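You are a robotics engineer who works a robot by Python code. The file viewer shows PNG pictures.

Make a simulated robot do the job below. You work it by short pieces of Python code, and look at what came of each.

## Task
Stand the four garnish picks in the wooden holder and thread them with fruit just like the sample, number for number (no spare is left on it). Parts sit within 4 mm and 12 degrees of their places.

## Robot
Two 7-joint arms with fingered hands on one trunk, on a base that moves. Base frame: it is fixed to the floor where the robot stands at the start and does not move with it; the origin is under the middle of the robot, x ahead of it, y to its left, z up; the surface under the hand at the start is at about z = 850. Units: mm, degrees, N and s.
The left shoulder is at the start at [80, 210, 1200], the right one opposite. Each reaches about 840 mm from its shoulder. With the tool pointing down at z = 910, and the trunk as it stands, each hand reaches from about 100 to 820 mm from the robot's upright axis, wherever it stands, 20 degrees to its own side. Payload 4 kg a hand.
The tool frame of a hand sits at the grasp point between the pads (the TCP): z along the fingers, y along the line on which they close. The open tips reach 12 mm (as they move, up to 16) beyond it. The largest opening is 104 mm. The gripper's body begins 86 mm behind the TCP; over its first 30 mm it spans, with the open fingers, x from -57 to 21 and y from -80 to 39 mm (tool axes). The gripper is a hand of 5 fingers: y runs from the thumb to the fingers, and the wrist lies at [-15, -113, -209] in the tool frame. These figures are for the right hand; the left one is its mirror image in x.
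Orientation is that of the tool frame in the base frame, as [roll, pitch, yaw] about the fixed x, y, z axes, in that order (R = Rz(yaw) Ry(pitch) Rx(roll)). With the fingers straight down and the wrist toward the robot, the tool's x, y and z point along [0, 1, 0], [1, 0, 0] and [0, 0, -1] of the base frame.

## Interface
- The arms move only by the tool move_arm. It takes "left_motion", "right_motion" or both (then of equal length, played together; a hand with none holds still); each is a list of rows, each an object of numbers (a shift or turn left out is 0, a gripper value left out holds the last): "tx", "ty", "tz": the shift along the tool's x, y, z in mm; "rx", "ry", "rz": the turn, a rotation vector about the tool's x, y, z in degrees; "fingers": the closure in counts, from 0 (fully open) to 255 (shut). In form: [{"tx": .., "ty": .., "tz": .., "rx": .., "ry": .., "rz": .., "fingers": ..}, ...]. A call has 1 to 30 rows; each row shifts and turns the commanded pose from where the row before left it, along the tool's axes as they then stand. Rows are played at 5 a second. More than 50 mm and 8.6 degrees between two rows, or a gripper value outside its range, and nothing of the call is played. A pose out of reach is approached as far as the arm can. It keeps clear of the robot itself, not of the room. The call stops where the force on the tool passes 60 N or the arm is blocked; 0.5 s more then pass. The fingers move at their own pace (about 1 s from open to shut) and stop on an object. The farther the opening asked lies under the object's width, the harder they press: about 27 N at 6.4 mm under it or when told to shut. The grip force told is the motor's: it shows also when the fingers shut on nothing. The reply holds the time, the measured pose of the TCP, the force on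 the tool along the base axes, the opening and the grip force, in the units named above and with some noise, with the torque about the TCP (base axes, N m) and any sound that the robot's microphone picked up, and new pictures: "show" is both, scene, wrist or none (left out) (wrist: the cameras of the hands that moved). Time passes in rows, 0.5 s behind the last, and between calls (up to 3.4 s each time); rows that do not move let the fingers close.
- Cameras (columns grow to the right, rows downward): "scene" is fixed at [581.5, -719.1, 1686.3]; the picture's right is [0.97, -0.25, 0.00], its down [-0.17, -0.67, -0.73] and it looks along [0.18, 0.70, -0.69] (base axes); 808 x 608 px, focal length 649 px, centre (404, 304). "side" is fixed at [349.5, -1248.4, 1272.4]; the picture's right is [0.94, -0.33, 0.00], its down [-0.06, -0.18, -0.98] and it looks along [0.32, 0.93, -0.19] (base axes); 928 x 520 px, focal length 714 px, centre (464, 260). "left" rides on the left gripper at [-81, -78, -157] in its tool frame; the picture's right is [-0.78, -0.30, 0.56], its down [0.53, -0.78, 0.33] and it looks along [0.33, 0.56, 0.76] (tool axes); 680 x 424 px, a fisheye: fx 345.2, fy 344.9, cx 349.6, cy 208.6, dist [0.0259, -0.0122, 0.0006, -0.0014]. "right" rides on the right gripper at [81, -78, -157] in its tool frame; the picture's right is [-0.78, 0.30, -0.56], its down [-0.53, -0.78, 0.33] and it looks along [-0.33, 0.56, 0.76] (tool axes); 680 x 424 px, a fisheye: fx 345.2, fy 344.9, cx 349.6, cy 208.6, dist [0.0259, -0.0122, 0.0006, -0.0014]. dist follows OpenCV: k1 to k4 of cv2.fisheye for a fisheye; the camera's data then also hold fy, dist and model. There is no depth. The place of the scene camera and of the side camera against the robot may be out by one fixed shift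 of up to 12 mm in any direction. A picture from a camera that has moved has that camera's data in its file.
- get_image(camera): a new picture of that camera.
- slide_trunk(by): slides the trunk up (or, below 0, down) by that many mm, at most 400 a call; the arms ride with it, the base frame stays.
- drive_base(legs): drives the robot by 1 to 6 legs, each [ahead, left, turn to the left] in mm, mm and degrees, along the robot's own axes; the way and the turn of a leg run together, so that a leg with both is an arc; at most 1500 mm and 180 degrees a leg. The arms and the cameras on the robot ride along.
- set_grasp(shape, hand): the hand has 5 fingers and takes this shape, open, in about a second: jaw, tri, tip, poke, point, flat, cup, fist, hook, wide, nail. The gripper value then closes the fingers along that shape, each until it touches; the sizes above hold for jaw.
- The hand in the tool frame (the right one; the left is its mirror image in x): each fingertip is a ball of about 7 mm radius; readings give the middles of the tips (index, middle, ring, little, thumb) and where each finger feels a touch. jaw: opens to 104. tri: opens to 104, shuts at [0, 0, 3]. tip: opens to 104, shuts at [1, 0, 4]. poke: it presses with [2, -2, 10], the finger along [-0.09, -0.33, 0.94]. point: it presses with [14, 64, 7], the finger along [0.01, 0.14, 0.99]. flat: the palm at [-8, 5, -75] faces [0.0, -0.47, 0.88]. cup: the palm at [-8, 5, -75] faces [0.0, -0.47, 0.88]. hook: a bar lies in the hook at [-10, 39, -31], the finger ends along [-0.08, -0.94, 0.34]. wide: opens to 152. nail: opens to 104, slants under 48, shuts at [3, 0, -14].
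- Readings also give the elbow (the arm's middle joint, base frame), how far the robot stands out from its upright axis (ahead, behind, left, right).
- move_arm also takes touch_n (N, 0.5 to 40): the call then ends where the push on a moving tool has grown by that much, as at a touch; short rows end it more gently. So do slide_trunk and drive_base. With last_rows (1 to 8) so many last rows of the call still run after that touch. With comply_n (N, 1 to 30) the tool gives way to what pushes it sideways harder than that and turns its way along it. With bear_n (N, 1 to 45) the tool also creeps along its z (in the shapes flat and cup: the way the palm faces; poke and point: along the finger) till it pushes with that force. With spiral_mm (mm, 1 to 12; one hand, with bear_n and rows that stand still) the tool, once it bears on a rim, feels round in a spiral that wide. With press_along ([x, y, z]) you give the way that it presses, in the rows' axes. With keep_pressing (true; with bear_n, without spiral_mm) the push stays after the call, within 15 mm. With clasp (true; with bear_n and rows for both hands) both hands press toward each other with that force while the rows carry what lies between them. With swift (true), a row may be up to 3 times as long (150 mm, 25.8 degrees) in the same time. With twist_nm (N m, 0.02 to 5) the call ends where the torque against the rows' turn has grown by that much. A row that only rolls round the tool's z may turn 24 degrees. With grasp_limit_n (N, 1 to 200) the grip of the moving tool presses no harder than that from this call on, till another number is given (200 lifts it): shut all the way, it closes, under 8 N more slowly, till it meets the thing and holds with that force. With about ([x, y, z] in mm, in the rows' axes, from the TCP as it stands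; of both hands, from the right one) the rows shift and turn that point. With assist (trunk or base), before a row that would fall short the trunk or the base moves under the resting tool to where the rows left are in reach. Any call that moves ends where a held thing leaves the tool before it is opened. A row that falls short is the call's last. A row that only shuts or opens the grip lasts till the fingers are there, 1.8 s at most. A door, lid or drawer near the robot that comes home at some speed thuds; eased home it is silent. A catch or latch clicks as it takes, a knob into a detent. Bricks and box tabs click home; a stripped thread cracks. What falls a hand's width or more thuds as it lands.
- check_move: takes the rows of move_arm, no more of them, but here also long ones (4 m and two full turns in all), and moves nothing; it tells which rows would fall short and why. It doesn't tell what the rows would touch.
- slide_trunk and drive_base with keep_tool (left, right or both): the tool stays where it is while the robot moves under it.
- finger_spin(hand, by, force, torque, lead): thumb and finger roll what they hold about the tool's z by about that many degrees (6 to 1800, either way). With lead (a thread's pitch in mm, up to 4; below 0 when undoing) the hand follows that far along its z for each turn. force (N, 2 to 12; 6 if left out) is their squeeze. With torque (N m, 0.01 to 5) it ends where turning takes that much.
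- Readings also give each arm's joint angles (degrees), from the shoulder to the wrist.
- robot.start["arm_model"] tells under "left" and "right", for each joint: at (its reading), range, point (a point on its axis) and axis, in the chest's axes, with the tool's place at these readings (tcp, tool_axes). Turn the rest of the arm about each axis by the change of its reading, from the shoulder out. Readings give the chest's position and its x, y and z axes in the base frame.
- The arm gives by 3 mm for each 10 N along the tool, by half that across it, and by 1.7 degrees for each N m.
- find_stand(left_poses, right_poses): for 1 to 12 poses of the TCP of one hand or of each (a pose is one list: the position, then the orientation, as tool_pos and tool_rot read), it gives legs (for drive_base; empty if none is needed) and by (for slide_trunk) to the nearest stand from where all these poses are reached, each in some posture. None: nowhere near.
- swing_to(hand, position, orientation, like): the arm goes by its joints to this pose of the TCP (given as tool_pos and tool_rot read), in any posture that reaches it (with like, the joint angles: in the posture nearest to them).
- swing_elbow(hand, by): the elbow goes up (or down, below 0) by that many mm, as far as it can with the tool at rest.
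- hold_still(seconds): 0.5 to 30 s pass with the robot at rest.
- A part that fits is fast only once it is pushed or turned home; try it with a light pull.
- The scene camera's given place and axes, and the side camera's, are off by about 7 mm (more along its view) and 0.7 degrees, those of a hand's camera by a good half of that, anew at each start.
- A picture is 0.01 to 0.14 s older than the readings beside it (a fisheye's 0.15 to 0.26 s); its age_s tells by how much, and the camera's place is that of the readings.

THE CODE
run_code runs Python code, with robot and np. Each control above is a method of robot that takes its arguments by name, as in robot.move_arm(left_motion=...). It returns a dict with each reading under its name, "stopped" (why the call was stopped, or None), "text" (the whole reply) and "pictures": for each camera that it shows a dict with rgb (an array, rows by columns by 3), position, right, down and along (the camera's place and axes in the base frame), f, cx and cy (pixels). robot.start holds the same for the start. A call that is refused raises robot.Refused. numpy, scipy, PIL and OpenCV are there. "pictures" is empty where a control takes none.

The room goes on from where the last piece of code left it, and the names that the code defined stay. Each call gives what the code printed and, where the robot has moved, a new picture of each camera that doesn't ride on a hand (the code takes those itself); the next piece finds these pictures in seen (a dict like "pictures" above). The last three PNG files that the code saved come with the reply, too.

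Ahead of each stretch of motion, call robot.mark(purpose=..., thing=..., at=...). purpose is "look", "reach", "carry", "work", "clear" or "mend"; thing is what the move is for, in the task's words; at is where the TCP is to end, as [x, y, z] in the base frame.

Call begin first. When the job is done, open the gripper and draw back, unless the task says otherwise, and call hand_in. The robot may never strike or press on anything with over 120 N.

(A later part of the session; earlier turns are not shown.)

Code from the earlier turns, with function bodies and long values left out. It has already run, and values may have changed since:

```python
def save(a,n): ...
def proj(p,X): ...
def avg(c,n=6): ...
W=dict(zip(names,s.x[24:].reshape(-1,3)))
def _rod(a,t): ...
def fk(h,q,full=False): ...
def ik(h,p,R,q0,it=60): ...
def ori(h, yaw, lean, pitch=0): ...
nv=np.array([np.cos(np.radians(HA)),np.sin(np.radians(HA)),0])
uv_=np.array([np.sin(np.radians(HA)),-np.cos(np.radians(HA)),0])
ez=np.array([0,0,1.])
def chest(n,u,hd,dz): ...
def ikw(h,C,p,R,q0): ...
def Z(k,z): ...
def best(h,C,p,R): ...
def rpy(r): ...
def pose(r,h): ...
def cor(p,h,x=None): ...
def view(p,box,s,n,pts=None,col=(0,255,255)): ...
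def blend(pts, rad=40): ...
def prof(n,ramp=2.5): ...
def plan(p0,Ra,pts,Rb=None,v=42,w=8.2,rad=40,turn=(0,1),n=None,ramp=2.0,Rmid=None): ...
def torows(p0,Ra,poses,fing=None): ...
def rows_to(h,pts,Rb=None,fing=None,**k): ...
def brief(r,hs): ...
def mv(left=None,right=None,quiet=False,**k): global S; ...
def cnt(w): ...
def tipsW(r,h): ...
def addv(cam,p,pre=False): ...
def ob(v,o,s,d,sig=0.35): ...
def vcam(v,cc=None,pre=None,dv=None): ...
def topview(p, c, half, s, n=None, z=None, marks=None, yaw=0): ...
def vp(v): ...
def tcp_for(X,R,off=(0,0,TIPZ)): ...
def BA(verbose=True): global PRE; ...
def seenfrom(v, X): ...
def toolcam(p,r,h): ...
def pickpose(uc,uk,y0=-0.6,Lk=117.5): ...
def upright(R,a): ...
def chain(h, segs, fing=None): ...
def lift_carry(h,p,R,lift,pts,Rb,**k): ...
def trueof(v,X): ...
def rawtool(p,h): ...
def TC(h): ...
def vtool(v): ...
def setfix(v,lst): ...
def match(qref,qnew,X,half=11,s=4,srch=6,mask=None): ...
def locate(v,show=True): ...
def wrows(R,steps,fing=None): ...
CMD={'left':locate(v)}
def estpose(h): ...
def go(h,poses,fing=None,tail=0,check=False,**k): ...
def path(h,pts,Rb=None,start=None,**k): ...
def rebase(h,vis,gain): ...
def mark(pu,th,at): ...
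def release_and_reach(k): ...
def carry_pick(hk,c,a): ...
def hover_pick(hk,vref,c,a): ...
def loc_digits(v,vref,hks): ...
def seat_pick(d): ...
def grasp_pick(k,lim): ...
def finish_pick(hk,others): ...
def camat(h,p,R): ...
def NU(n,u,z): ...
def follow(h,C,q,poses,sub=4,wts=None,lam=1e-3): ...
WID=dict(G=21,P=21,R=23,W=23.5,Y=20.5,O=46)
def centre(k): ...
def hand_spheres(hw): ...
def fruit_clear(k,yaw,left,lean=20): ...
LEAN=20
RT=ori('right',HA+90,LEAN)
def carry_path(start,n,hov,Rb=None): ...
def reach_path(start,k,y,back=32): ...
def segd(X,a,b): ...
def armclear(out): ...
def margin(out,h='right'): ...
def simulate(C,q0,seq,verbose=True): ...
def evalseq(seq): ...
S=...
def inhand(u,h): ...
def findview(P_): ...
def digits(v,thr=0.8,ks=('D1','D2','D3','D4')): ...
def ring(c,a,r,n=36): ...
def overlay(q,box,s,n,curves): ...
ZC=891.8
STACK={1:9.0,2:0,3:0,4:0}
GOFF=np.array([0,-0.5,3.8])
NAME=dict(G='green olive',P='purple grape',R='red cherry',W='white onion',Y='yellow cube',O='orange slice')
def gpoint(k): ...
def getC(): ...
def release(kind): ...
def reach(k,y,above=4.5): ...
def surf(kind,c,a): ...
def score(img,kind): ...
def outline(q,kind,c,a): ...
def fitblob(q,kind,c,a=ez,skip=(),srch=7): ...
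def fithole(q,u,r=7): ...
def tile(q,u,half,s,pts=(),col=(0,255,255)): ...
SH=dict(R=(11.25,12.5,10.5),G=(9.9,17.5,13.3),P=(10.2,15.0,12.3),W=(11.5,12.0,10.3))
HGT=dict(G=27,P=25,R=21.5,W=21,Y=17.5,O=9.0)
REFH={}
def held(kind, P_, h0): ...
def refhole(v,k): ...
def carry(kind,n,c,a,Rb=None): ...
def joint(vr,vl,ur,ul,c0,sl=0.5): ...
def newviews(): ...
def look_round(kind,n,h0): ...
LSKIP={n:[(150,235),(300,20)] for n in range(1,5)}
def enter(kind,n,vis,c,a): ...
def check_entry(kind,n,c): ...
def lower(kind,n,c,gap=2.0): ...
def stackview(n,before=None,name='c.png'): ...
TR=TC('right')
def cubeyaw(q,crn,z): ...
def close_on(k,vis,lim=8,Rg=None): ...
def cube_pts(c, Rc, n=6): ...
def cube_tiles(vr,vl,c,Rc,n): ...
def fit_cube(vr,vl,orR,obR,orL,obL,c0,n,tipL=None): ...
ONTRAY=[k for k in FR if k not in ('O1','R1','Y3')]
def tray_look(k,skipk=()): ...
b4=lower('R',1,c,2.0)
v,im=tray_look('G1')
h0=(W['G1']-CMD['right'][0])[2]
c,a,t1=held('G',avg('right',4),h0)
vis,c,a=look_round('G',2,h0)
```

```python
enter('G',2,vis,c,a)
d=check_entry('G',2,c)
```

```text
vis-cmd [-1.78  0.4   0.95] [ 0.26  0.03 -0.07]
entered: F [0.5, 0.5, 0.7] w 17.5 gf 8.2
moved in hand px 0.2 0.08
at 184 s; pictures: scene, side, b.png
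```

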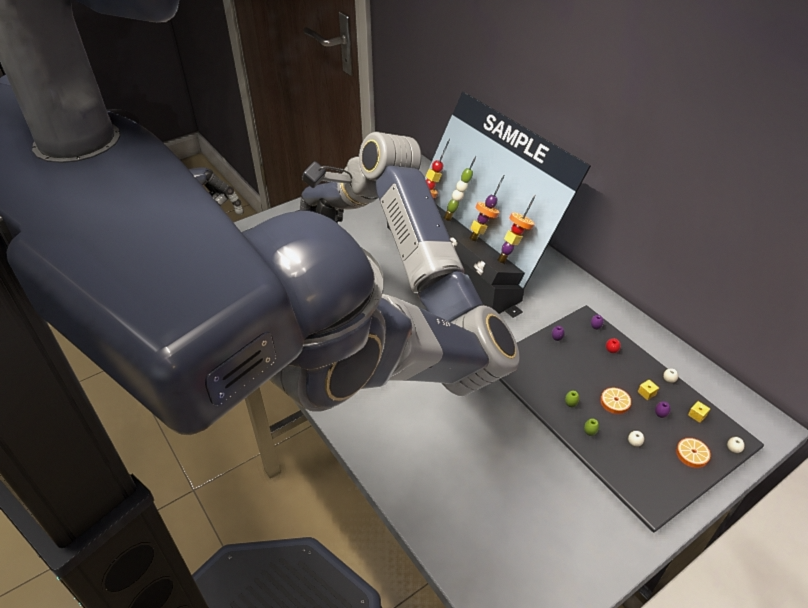

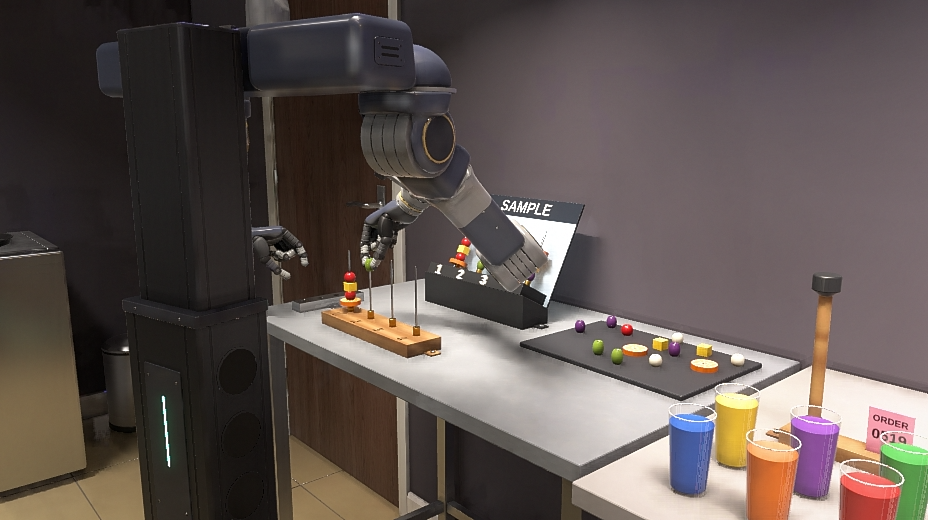

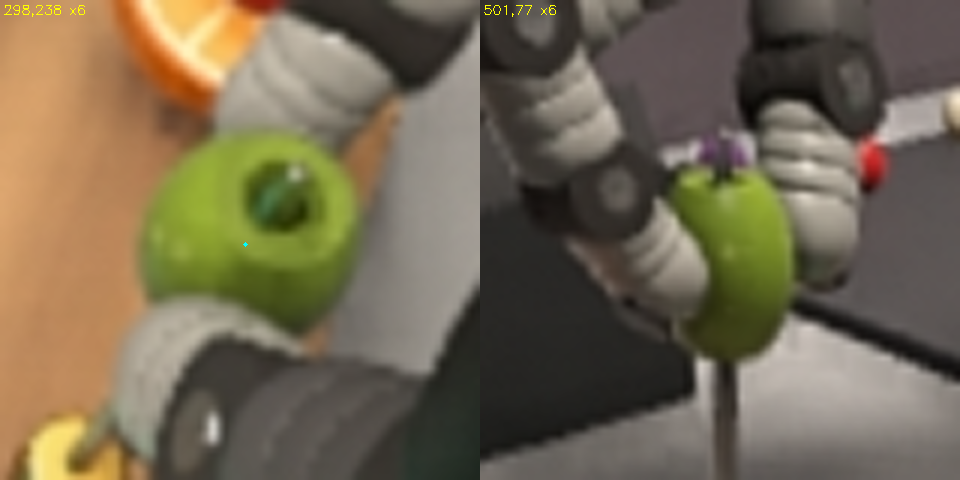

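```python
p,R=CMD['right']; z=ZC+13.5+2; pe=np.r_[W['C2'][:2],z]-R@c
for nm in ['1','3']:
    for zz in (896,920,950,980,1007):
        print(nm,zz,R.T@(Z('H'+nm,zz)-pe))
print(S['text'][-1500:])
```

```text
1 896 [-4.64 78.26 14.92]
1 920 [ 3.55 78.31 -7.64]
1 950 [ 13.8   78.38 -35.83]
1 980 [ 24.04  78.44 -64.03]
1 1007 [ 33.26  78.5  -89.41]
3 896 [ -4.9  -77.75  14.47]
3 920 [  3.3  -77.69  -8.09]
3 950 [ 13.54 -77.63 -36.29]
3 980 [ 23.79 -77.56 -64.48]
3 1007 [ 33.01 -77.5  -89.86]
clock: 183.8
left_tool_pos: [498.5, 320.5, 959.8]
left_tool_rot: [148.4, 26.2, 96.3]
left_force: [0.2, 0.6, 1.0]
left_wrist_torque: [-0.01, 0.01, 0.03]
left_gripper_width: 33.5
left_finger_force: 0.1
left_shape: tip
left_fingertips: [[-0.3, 23.7, 3.3], [8.9, -4.1, -47.6], [25.7, -7.3, -54.4], [35.9, -8.1, -62.2], [-0.6, -25.0, 3.6]]
left_joint angles: [62.2, 13.1, 2.2, 94.1, 74.8, -108.9, -50.0]
left_elbow: [339.0, 85.1, 952.8]
right_tool_pos: [631.0, 162.0, 992.5]
right_tool_rot: [179.9, -19.9, -158.5]
right_force: [0.5, 0.5, 0.7]
right_wrist_torque: [-0.04, 0.0, 0.02]
right_gripper_width: 17.5
right_finger_force: 8.2
right_shape: tip
right_fingertips: [[1.8, 14.2, 3.0], [-7.2, -2.5, -58.6], [-25.2, -5.2, -65.9], [-36.8, -5.2, -69.9], [1.2, -14.8, 1.7]]
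right_touch: [[-0.6, 8.8, 3.6], -, -, -, [1.3, -8.7, 3.1]]
right_joint angles: [2.7, 52.2, -55.4, 84.0, 70.1, -79.2, -5.9]
right_elbow: [797.9, -183.8, 1057.5]
right joints allow a turn about the tool's z of: [160.0, -90.0]
trunk travel left (down, up): [-625.0, 215.0]
robot x, y, heading: [411.6, -176.4, 36.7]
stands out: [488.0, 270.0, 566.0, 304.0]
chest position: [408.5, -175.5, 1249.9]
chest axes: [[0.8022, 0.597, -0.0021], [-0.597, 0.8022, -0.001], [0.0011, 0.002, 1.0]]
at 184 s; pictures: none, as the robot has not moved
```

```python
b4=lower('G',2,c,1.5)
release('G')
g,Rg=reach('W2',45)
stackview(2,b4)
v,im=tray_look('W2'); save(im,'a.png')
```

```text
lowered: F [0.2, -0.5, 0.8] gf 8.0 [632.1, 162.9, 910.3]
released: w 36.3 gf 0.0
rows 19 arm clear 109 margin 19 elbow z 983
at [1041.6, -243.6, 877.5] q [71.8, 37.7, -40.3, 69.7, 61.5, -82.0, -35.0] F [0.1, -0.2, -0.8] w 38.3
dv [ 0.83  0.54  1.55  0.06  0.01 -0.13] {'G2': 0.4, 'G3': 0.4, 'P1': 0.2, 'P2': 0.2, 'R2': 0.1, 'W1': 0.4, 'W2': 0.2, 'O2': 0.6}
{'W2': [-1.67, 0.21]}
target in tool [-0.83 -2.54  4.5 ]
at 193 s; pictures: scene, side, c.png, a.png
```

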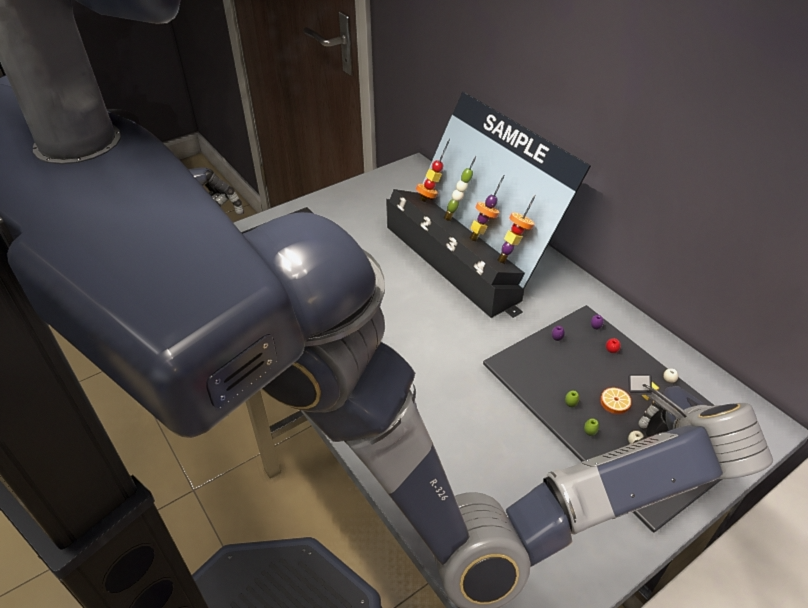

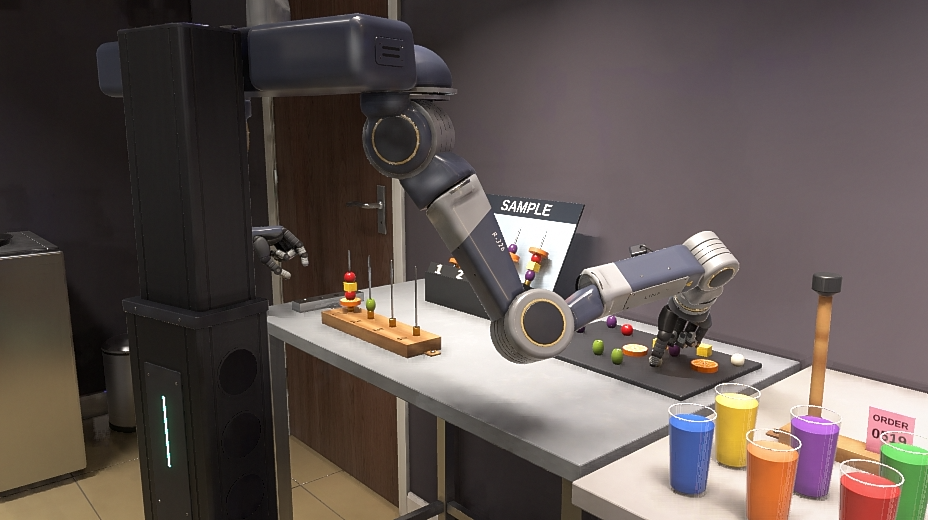

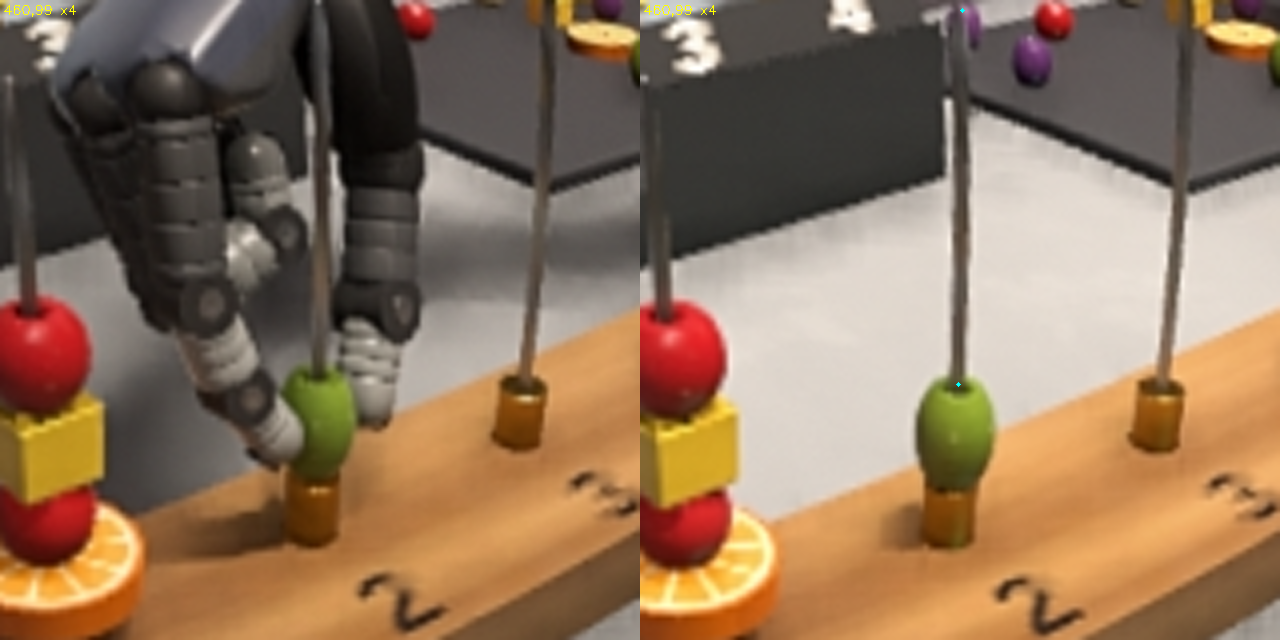

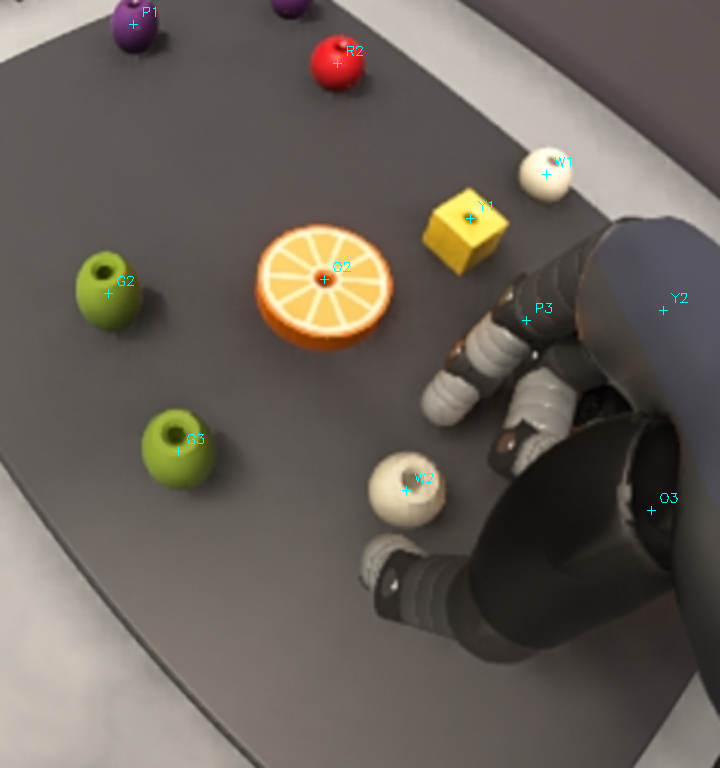

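```python
q=vp(v)
for sh in [(11.5,12.0,10.3),(11.0,11.6,10.0),(10.8,11.4,10.0)]:
    SH['W']=sh
    u,inf=fitblob(q,'W',W['W2'],skip=[(85,140)],srch=3); print(sh,u,inf['ds'],inf['res'])
SH['W']=(11.0,11.6,10.0)
u,inf=fitblob(q,'W',W['W2'],skip=[(85,140)],srch=3)
L=refhole(v,'W2'); print(W['W2'],W['W1'],W['W3'])
uh=fithole(q,proj(q,W['W2']+ez*L))
save(np.hstack([tile(q,u,30,10,[inf['model'],u,uh]),tile(q,u,30,10)]),'a.png')
im_=q['rgb']
print(im_[int(u[1])+5,int(u[0])-5],im_[238,351],im_[316,320])
```

```text
(11.5, 12.0, 10.3) [333.4  285.29] -1.67 0.21
(11.0, 11.6, 10.0) [333.4 285.3] -0.78 0.2
(10.8, 11.4, 10.0) [333.4 285.3] -0.42 0.2
hole height 8.3 side [-0.77 -0.56]
[1038.56 -244.63  870.9 ] [1150.18 -149.37  870.84] [1172.56 -289.03  870.82]
[225 208 172] [162 153 140] [144 137 124]
at 193 s; pictures: a.png
```

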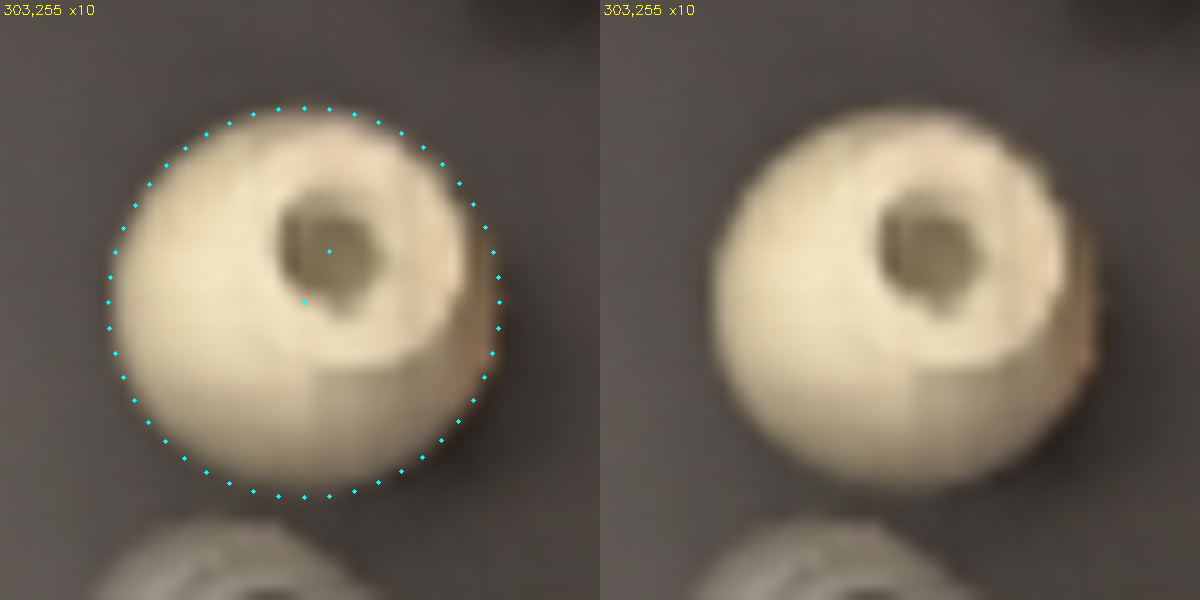

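```python
REFH['W']=L; HGT['W']=20.5
close_on('W2',vtool(v))
h0=(W['W2']-CMD['right'][0])[2]; print('h0',h0)
c,a,t1=held('W',avg('right',4),h0); ONTRAY.remove('W2'); save(t1,'a.png')
```

```text
vis-cmd [2.34 1.27 0.01] [-0.07  0.06 -0.04]
grip w 17.3 gf 7.6 touch [[1.5, 7.8, 5.5], None, None, None, [0.1, -11.4, 3.5]] F [-1.1, -0.1, -0.3]
h0 -3.2705370780143994
held c [-0.   -2.6   3.48] tilt 2.0 a [ 0.37 -0.01 -0.93] ds -0.54 res 0.11
at 195 s; pictures: scene, side, a.png
```

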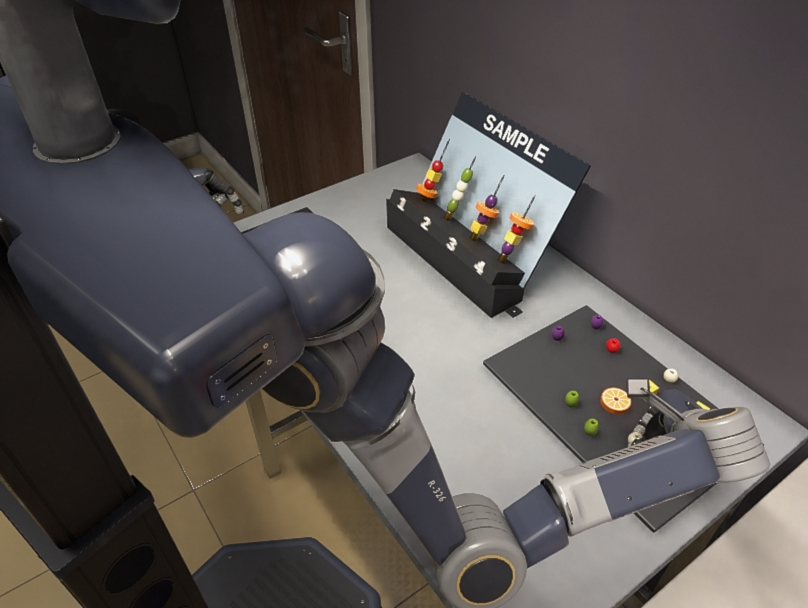

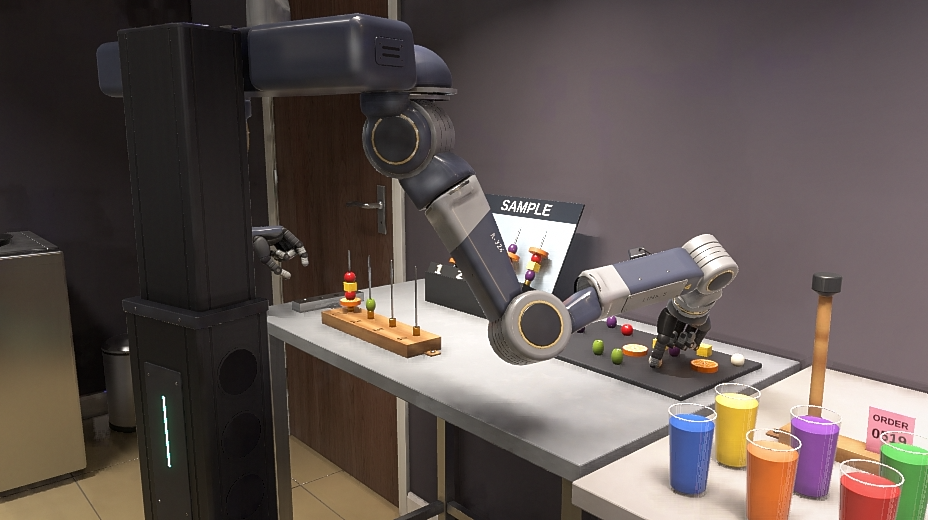

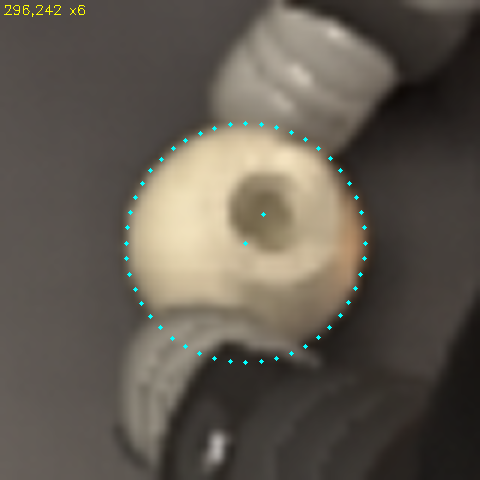

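```python
c0w=c.copy()
carry('W',2,c,a)
vis,c,a=look_round('W',2,h0)
```

```text
rows 20 arm clear 117 margin 19
at [629.5, 161.7, 1027.3] w 15.8 gf 7.8 q [1.9, 56.5, -54.1, 84.9, 72.8, -81.5, -2.3]
{'D1': 0.89, 'D2': 0.96, 'D3': 0.97} {'D1': 0.95, 'D2': 0.9, 'D3': 0.81, 'D4': 0.74}
held c [ 0.76 -2.59  3.76] tilt 3.5 a [ 0.29 -0.03 -0.96] ds -1.92 res 0.21
joint max res 1.2 dvR [-0.23  0.49 -0.39]
bottom-tip [-3.74 -1.03  3.88] c [ 0.21 -2.08  4.79] left ds/res 0.03 0.19
at 200 s; pictures: scene, side, a.png
```

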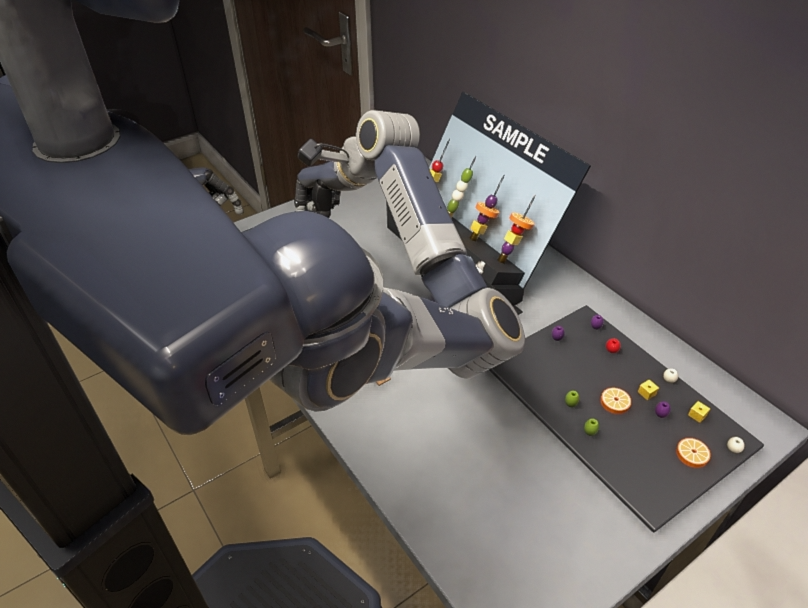

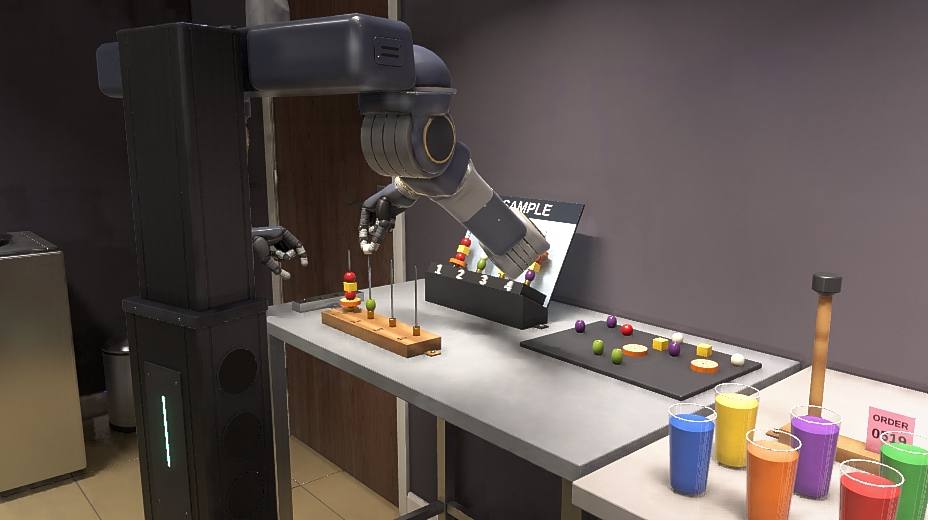

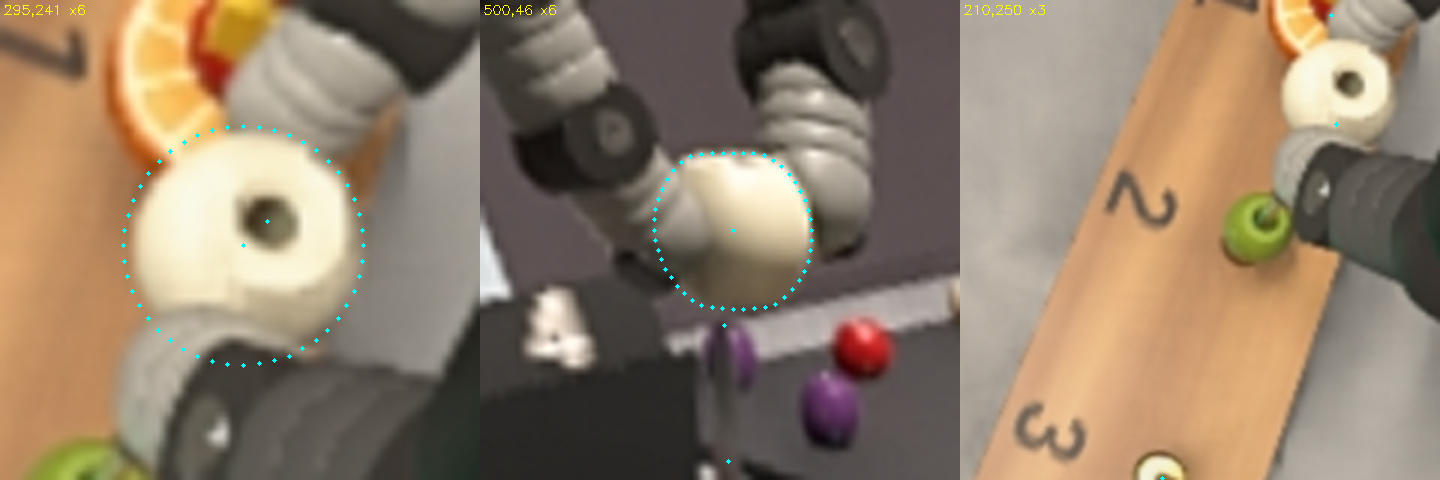

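```python
_score0=score
WMODE=['lum']
def score(img,kind):
    if kind=='W' and WMODE[0]=='blue':
        return np.minimum(img.astype(np.float32)[...,2],150)
    return _score0(img,kind)
def look_round(kind,n,h0):
    vr,vl=newviews(); K=W['K%d'%n]
    WMODE[0]='blue'; c,a,t1=held(kind,{'rgb':vr['img']},h0); WMODE[0]='lum'; p,R=vtool(vr)
    ql=vp(vl); ul,inf=fitblob(ql,kind,p+R@c,R@a,skip=LSKIP[n],srch=4)
    X=joint(vr,vl,proj(TR,c),ul,c); p,R=vtool(vr); c=R.T@(X-p)
    bot=X-R@a*HGT[kind]/2; print('bottom-tip',bot-K,'c',c,'left ds/res',inf['ds'],inf['res'])
    ql=vp(vl); t2=tile(ql,proj(ql,K+ez*12),40,6,[inf['model'],ul,proj(ql,K),proj(ql,K-ez*20)])
    qr=vp(vr); others=[proj(qr,W[k]) for k in ['K1','K2','K3','K4','C1','C2','C3','C4'] if k[1]!=str(n)]
    t3=tile(qr,(290,330),80,3,others+[proj(qr,K)])
    save(np.hstack([t1,t2,t3]),'a.png')
    return (p,R),c,a
vis,c,a=look_round('W',2,h0); print(c0w)
```

```text
{'D1': 0.89, 'D2': 0.96, 'D3': 0.97} {'D1': 0.94, 'D2': 0.9, 'D3': 0.81, 'D4': 0.74}
held c [ 0.82 -2.38  3.78] tilt 4.8 a [ 0.29 -0.06 -0.96] ds -1.52 res 0.17
joint max res 1.0 dvR [-0.25  0.42 -0.38]
bottom-tip [-4.07 -0.79  4.1 ] c [ 0.37 -1.96  4.65] left ds/res -0.06 0.2
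[-0.   -2.6   3.48]
at 200 s; pictures: a.png
```

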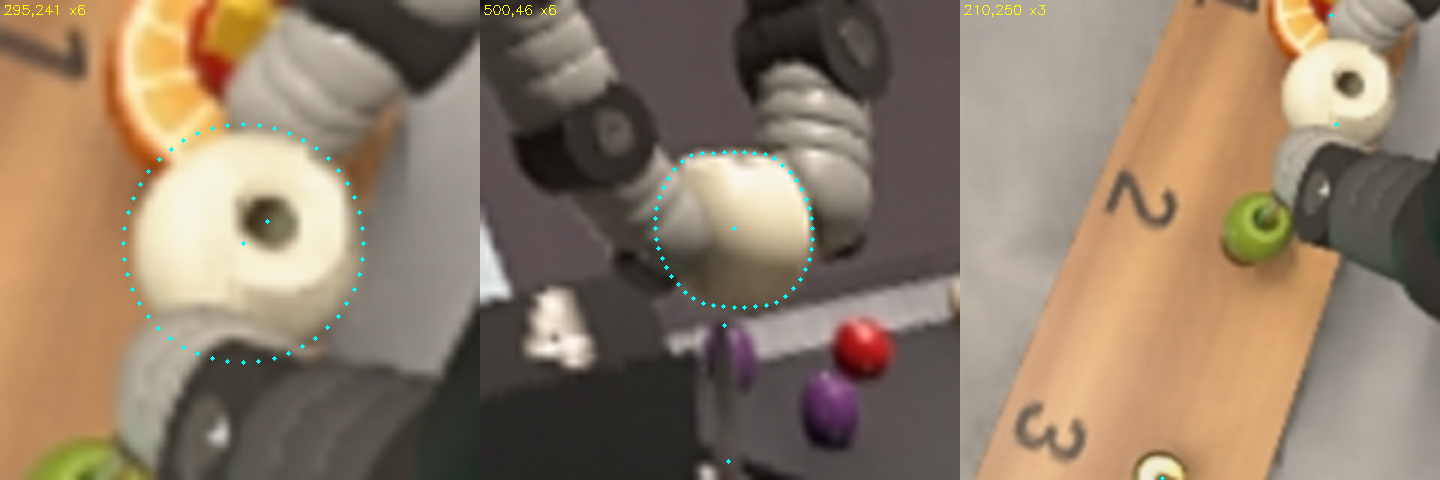

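```python
a=(a+np.array([0.37,-0.01,-0.93])); a/=np.linalg.norm(a); c=c+np.array([-0.3,-0.1,-0.1])
enter('W',2,vis,c,a)
WMODE[0]='blue'; d=check_entry('W',2,c); WMODE[0]='lum'
```

```text
vis-cmd [-2.01 -1.26 -1.96] [0.15 0.3  0.1 ]
entered: F [0.5, -0.2, -0.1] w 15.8 gf 7.9
moved in hand px 0.9 0.12
at 202 s; pictures: scene, side, b.png
```

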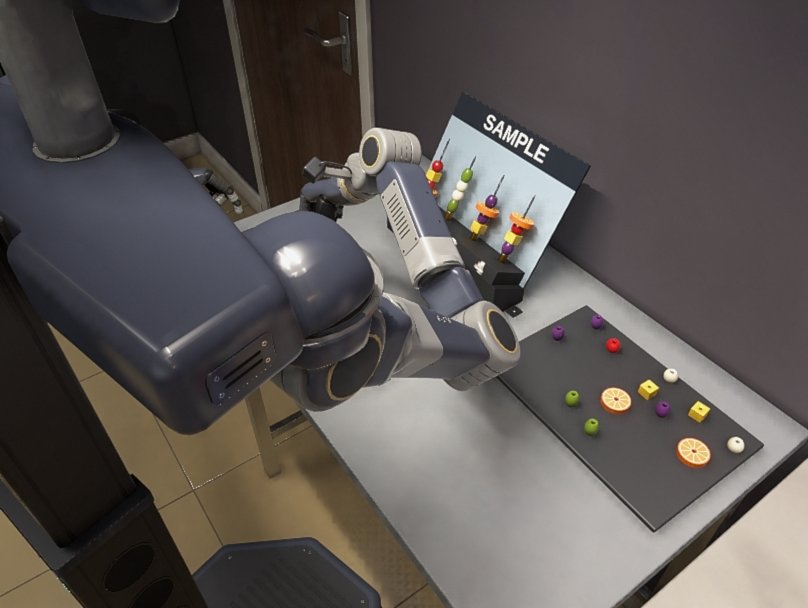

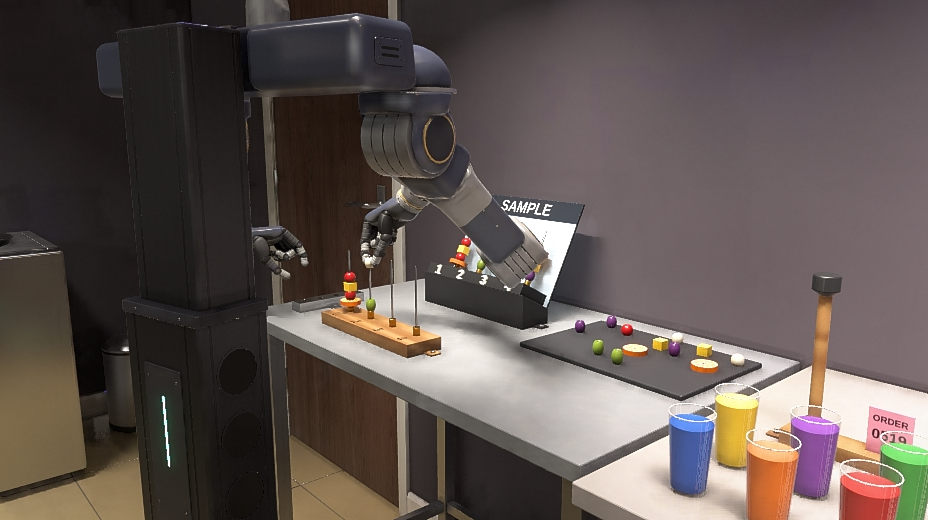

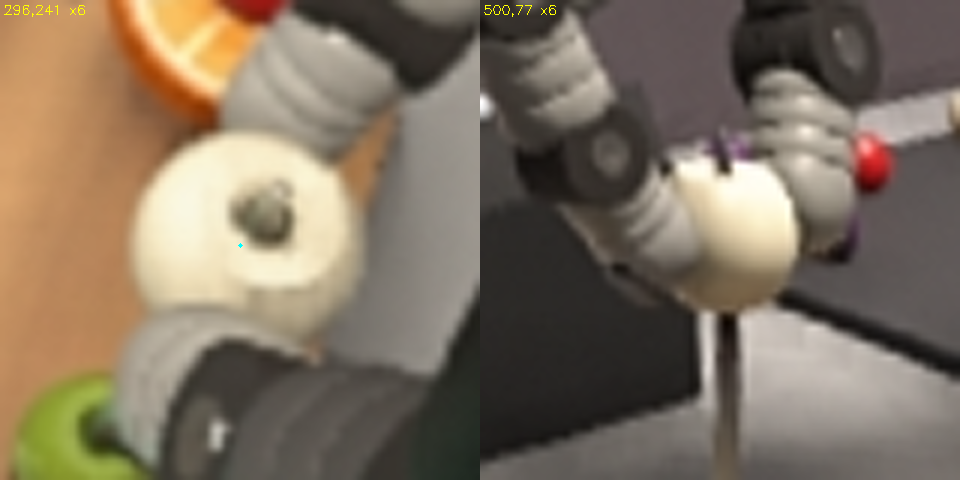

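```python
import types
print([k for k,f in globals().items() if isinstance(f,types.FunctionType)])
for k in ONTRAY: print(k,W[k].round(1),'n,u',round(W[k]@nv),round(W[k]@uv_))
def around(k,y,others=None):
    Rg=ori('right',y,LEAN); g=tcp_for(gpoint(k),Rg,GOFF); ex=Rg[:,0].copy(); ex[2]=0; ex/=np.linalg.norm(ex); ey=Rg[:,1]
    for j in (others or ONTRAY):
        d=W[j]-W[k]
        if j!=k and np.hypot(*d[:2])<95: print(' ',k,y,j,'x',round(d@ex,1),'y',round(d@ey,1))
around('W1',20); around('W1',10); around('W3',15); around('Y1',21); around('O2',55)
```

```text
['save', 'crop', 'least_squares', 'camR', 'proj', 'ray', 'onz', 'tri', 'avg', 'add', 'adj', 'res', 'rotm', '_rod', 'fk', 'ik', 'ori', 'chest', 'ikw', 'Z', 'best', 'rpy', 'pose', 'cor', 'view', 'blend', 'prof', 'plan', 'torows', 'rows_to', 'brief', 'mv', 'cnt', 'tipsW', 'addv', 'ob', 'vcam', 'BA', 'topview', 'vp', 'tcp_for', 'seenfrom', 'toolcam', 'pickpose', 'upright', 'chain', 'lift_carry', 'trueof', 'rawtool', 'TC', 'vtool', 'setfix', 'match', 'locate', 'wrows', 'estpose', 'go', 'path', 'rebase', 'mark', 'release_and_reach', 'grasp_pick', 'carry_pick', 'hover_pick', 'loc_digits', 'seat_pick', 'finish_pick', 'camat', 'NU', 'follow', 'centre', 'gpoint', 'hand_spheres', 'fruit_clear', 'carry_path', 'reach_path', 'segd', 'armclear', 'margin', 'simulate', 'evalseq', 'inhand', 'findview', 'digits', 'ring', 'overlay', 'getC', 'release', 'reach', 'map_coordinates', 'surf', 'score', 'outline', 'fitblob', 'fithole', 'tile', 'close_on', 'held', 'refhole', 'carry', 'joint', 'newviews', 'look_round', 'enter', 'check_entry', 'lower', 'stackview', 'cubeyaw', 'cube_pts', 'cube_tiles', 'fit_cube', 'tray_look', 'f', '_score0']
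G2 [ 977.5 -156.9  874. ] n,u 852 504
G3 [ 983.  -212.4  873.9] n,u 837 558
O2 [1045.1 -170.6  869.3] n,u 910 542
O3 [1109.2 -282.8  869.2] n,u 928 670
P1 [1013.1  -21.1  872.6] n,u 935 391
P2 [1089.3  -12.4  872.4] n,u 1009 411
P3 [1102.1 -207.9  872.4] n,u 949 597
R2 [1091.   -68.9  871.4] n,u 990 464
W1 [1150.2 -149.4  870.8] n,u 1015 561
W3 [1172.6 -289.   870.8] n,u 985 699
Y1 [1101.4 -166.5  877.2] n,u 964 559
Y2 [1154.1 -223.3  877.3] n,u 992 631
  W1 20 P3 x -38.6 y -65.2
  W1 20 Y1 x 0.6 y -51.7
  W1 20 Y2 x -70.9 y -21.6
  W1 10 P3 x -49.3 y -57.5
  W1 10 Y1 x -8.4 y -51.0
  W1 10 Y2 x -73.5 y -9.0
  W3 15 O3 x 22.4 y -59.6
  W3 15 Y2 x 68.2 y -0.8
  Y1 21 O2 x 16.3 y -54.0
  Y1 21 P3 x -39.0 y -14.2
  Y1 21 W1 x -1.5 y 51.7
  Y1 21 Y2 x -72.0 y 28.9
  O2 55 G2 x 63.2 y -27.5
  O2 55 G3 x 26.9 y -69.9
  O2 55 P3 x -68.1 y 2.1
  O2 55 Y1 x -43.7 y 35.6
at 202 s; pictures: none, as the robot has not moved
```

```python
WID['W']=22
b4=lower('W',2,c,1.5)
release('W')
g,Rg=reach('W1',20)
stackview(2,b4)
v,im=tray_look('W1'); save(im,'a.png')
```

```text
lowered: F [-0.3, 1.1, -0.3] gf 7.9 [633.3, 166.3, 936.6]
released: w 34.3 gf 0.0
rows 20 arm clear 126 margin 25 elbow z 988
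at [1151.4, -149.8, 882.4] q [52.0, 46.2, -39.3, 56.9, 48.3, -58.9, -1.8] F [-0.4, -0.3, -0.5] w 34.3
dv [-0.41  0.24 -0.28  0.01  0.08 -0.1 ] {'P1': 0.2, 'P2': 0.2, 'R2': 0.0, 'W1': 0.1}
{'W1': [-0.64, 0.11]}
target in tool [-2.55 -0.84  8.63]
at 210 s; pictures: scene, side, c.png, a.png
```

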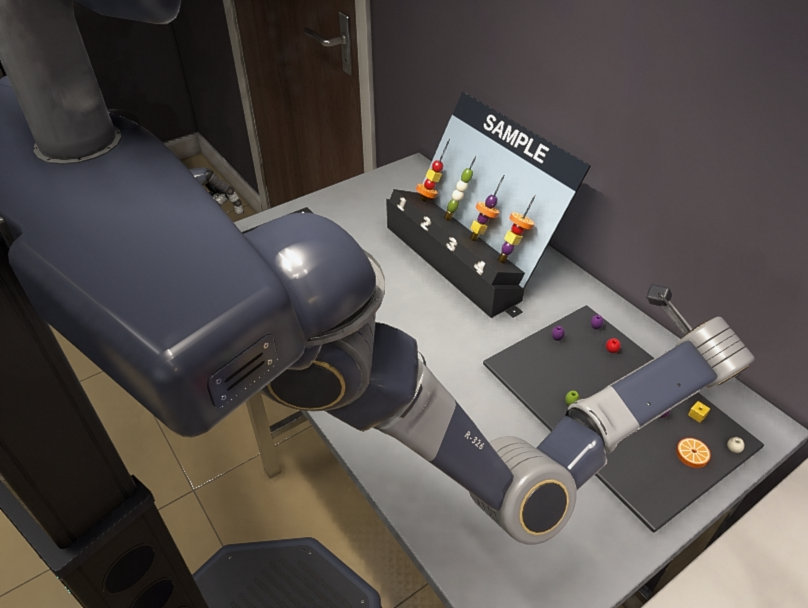

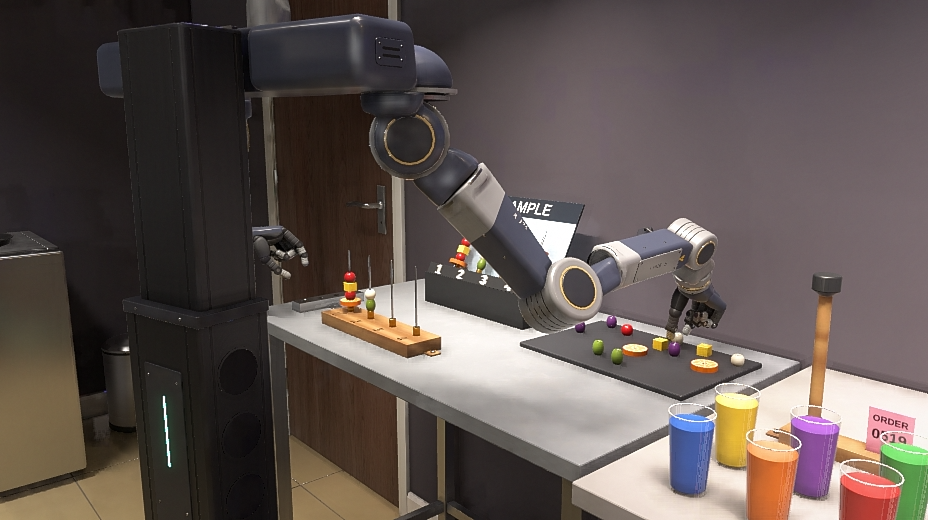

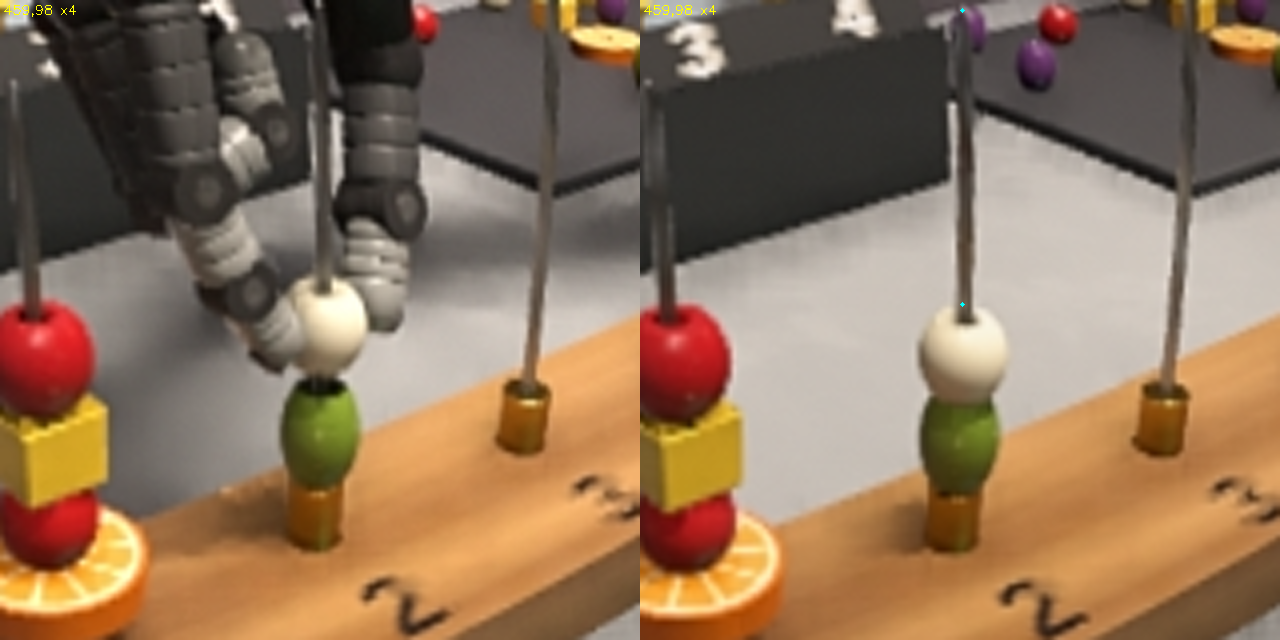

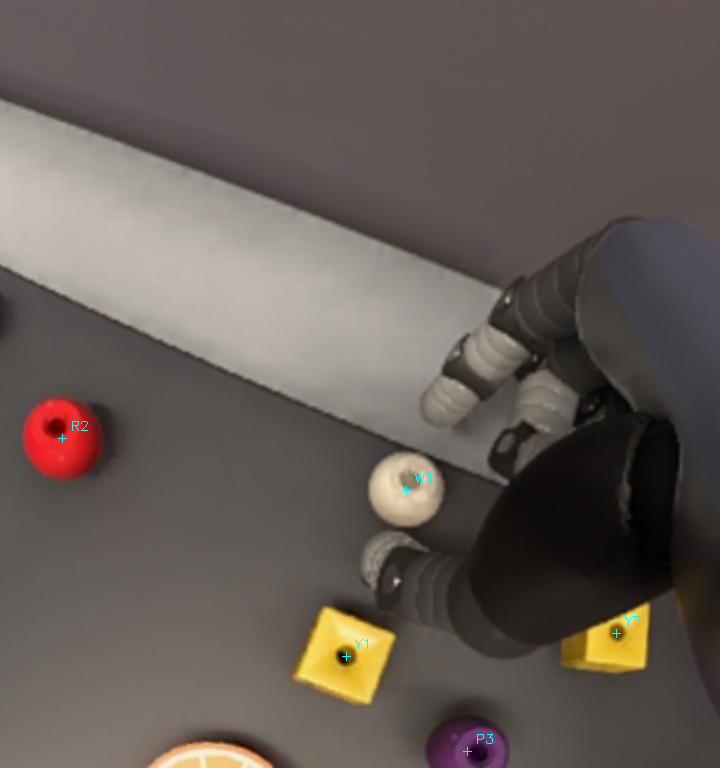

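```python
STACK[2]=45.3; HGT['W']=19.6; HGT['G']=26.5; HGT['P']=23.8
close_on('W1',vtool(v))
h0=(W['W1']-CMD['right'][0])[2]; print('h0',h0)
c,a,t1=held('W',avg('right',4),h0); ONTRAY.remove('W1'); save(t1,'a.png'); c0w,a0w=c.copy(),a.copy()
```

```text
vis-cmd [ 0.95 -0.18  4.49] [-0.21 -0.17  0.2 ]
grip w 17.1 gf 8.3 touch [[1.8, 9.2, 4.2], None, None, None, [-2.6, -12.0, 2.2]] F [-0.8, -0.1, -0.1]
h0 -3.2740932088760246
held c [-1.04 -1.33  3.11] tilt 4.2 a [ 0.3  -0.06 -0.95] ds -0.5 res 0.08
at 212 s; pictures: scene, side, a.png
```

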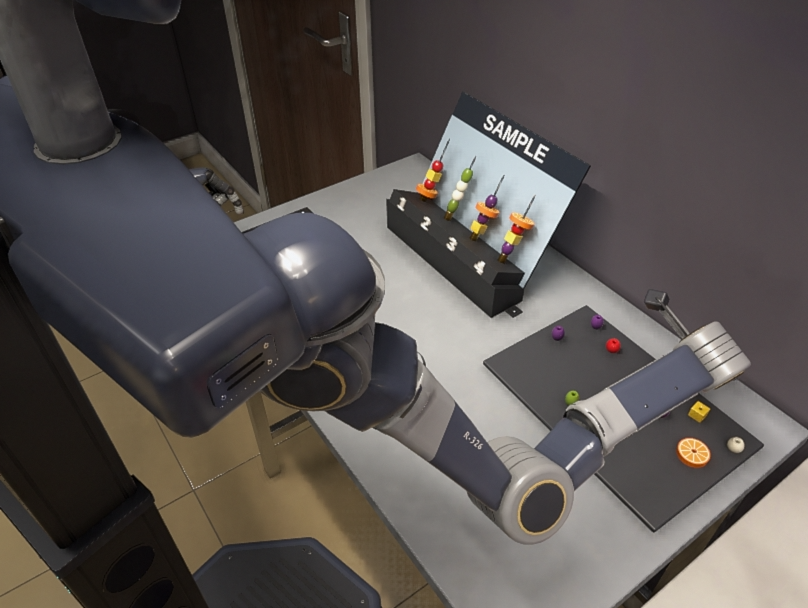

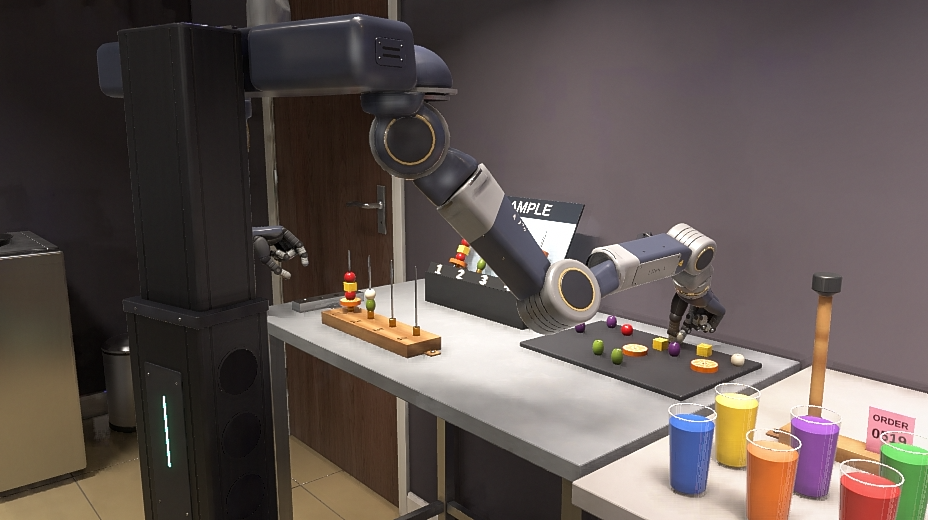

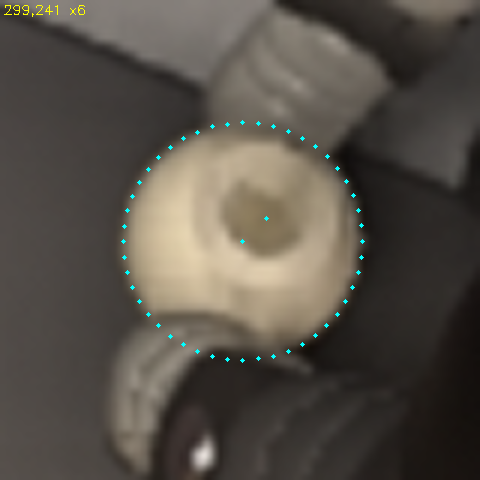

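```python
def carry(kind,n,c,a,Rb=None,hov=8):
    p,R=CMD['right']; Rb=RT if Rb is None else Rb; K=W['K%d'%n]
    end=K+ez*hov-Rb@(c-a*HGT[kind]/2)
    ps=[(p+ez*z,R) for z in (3,12)]
    ps+=plan(ps[-1][0],R,[p+ez*65,end+nv*55+uv_*45+ez*14,end],Rb,rad=60,turn=(0.05,0.88),ramp=3,v=45)
    o=follow('right',getC(),S['right_joint angles'],ps+[(end-ez*(125-STACK[n]),Rb)],sub=2); print('rows',len(ps),'arm clear',round(armclear(o)),'margin',round(margin(o)))
    assert armclear(o)>70 and margin(o)>2
    mark('carry',NAME[kind],end-ez*(K[2]+hov-ZC-STACK[n]-1.5))
    go('right',ps,tail=1,check=True,quiet=True)
    print('at',S['right_tool_pos'],'w',S['right_gripper_width'],'gf',S['right_finger_force'],'q',S['right_joint angles'])
carry('W',2,c,a)
vis,c,a=look_round('W',2,h0); print(c0w,a0w)
```

```text
rows 20 arm clear 130 margin 27
at [631.5, 164.1, 1028.0] w 15.1 gf 8.1 q [1.5, 57.1, -53.8, 84.3, 73.0, -81.8, -2.3]
{'D1': 0.87, 'D2': 0.96, 'D3': 0.97} {'D1': 0.95, 'D2': 0.89, 'D3': 0.8, 'D4': 0.74}
held c [ 1.32 -0.63  3.96] tilt 10.2 a [ 0.25 -0.15 -0.95] ds -1.33 res 0.22
joint max res 1.2 dvR [-1.16 -0.1  -0.17]
bottom-tip [-3.24  2.16  6.99] c [ 1.13 -0.44  4.29] left ds/res 0.65 0.19
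[-1.04 -1.33  3.11] [ 0.3  -0.06 -0.95]
at 217 s; pictures: scene, side, a.png
```

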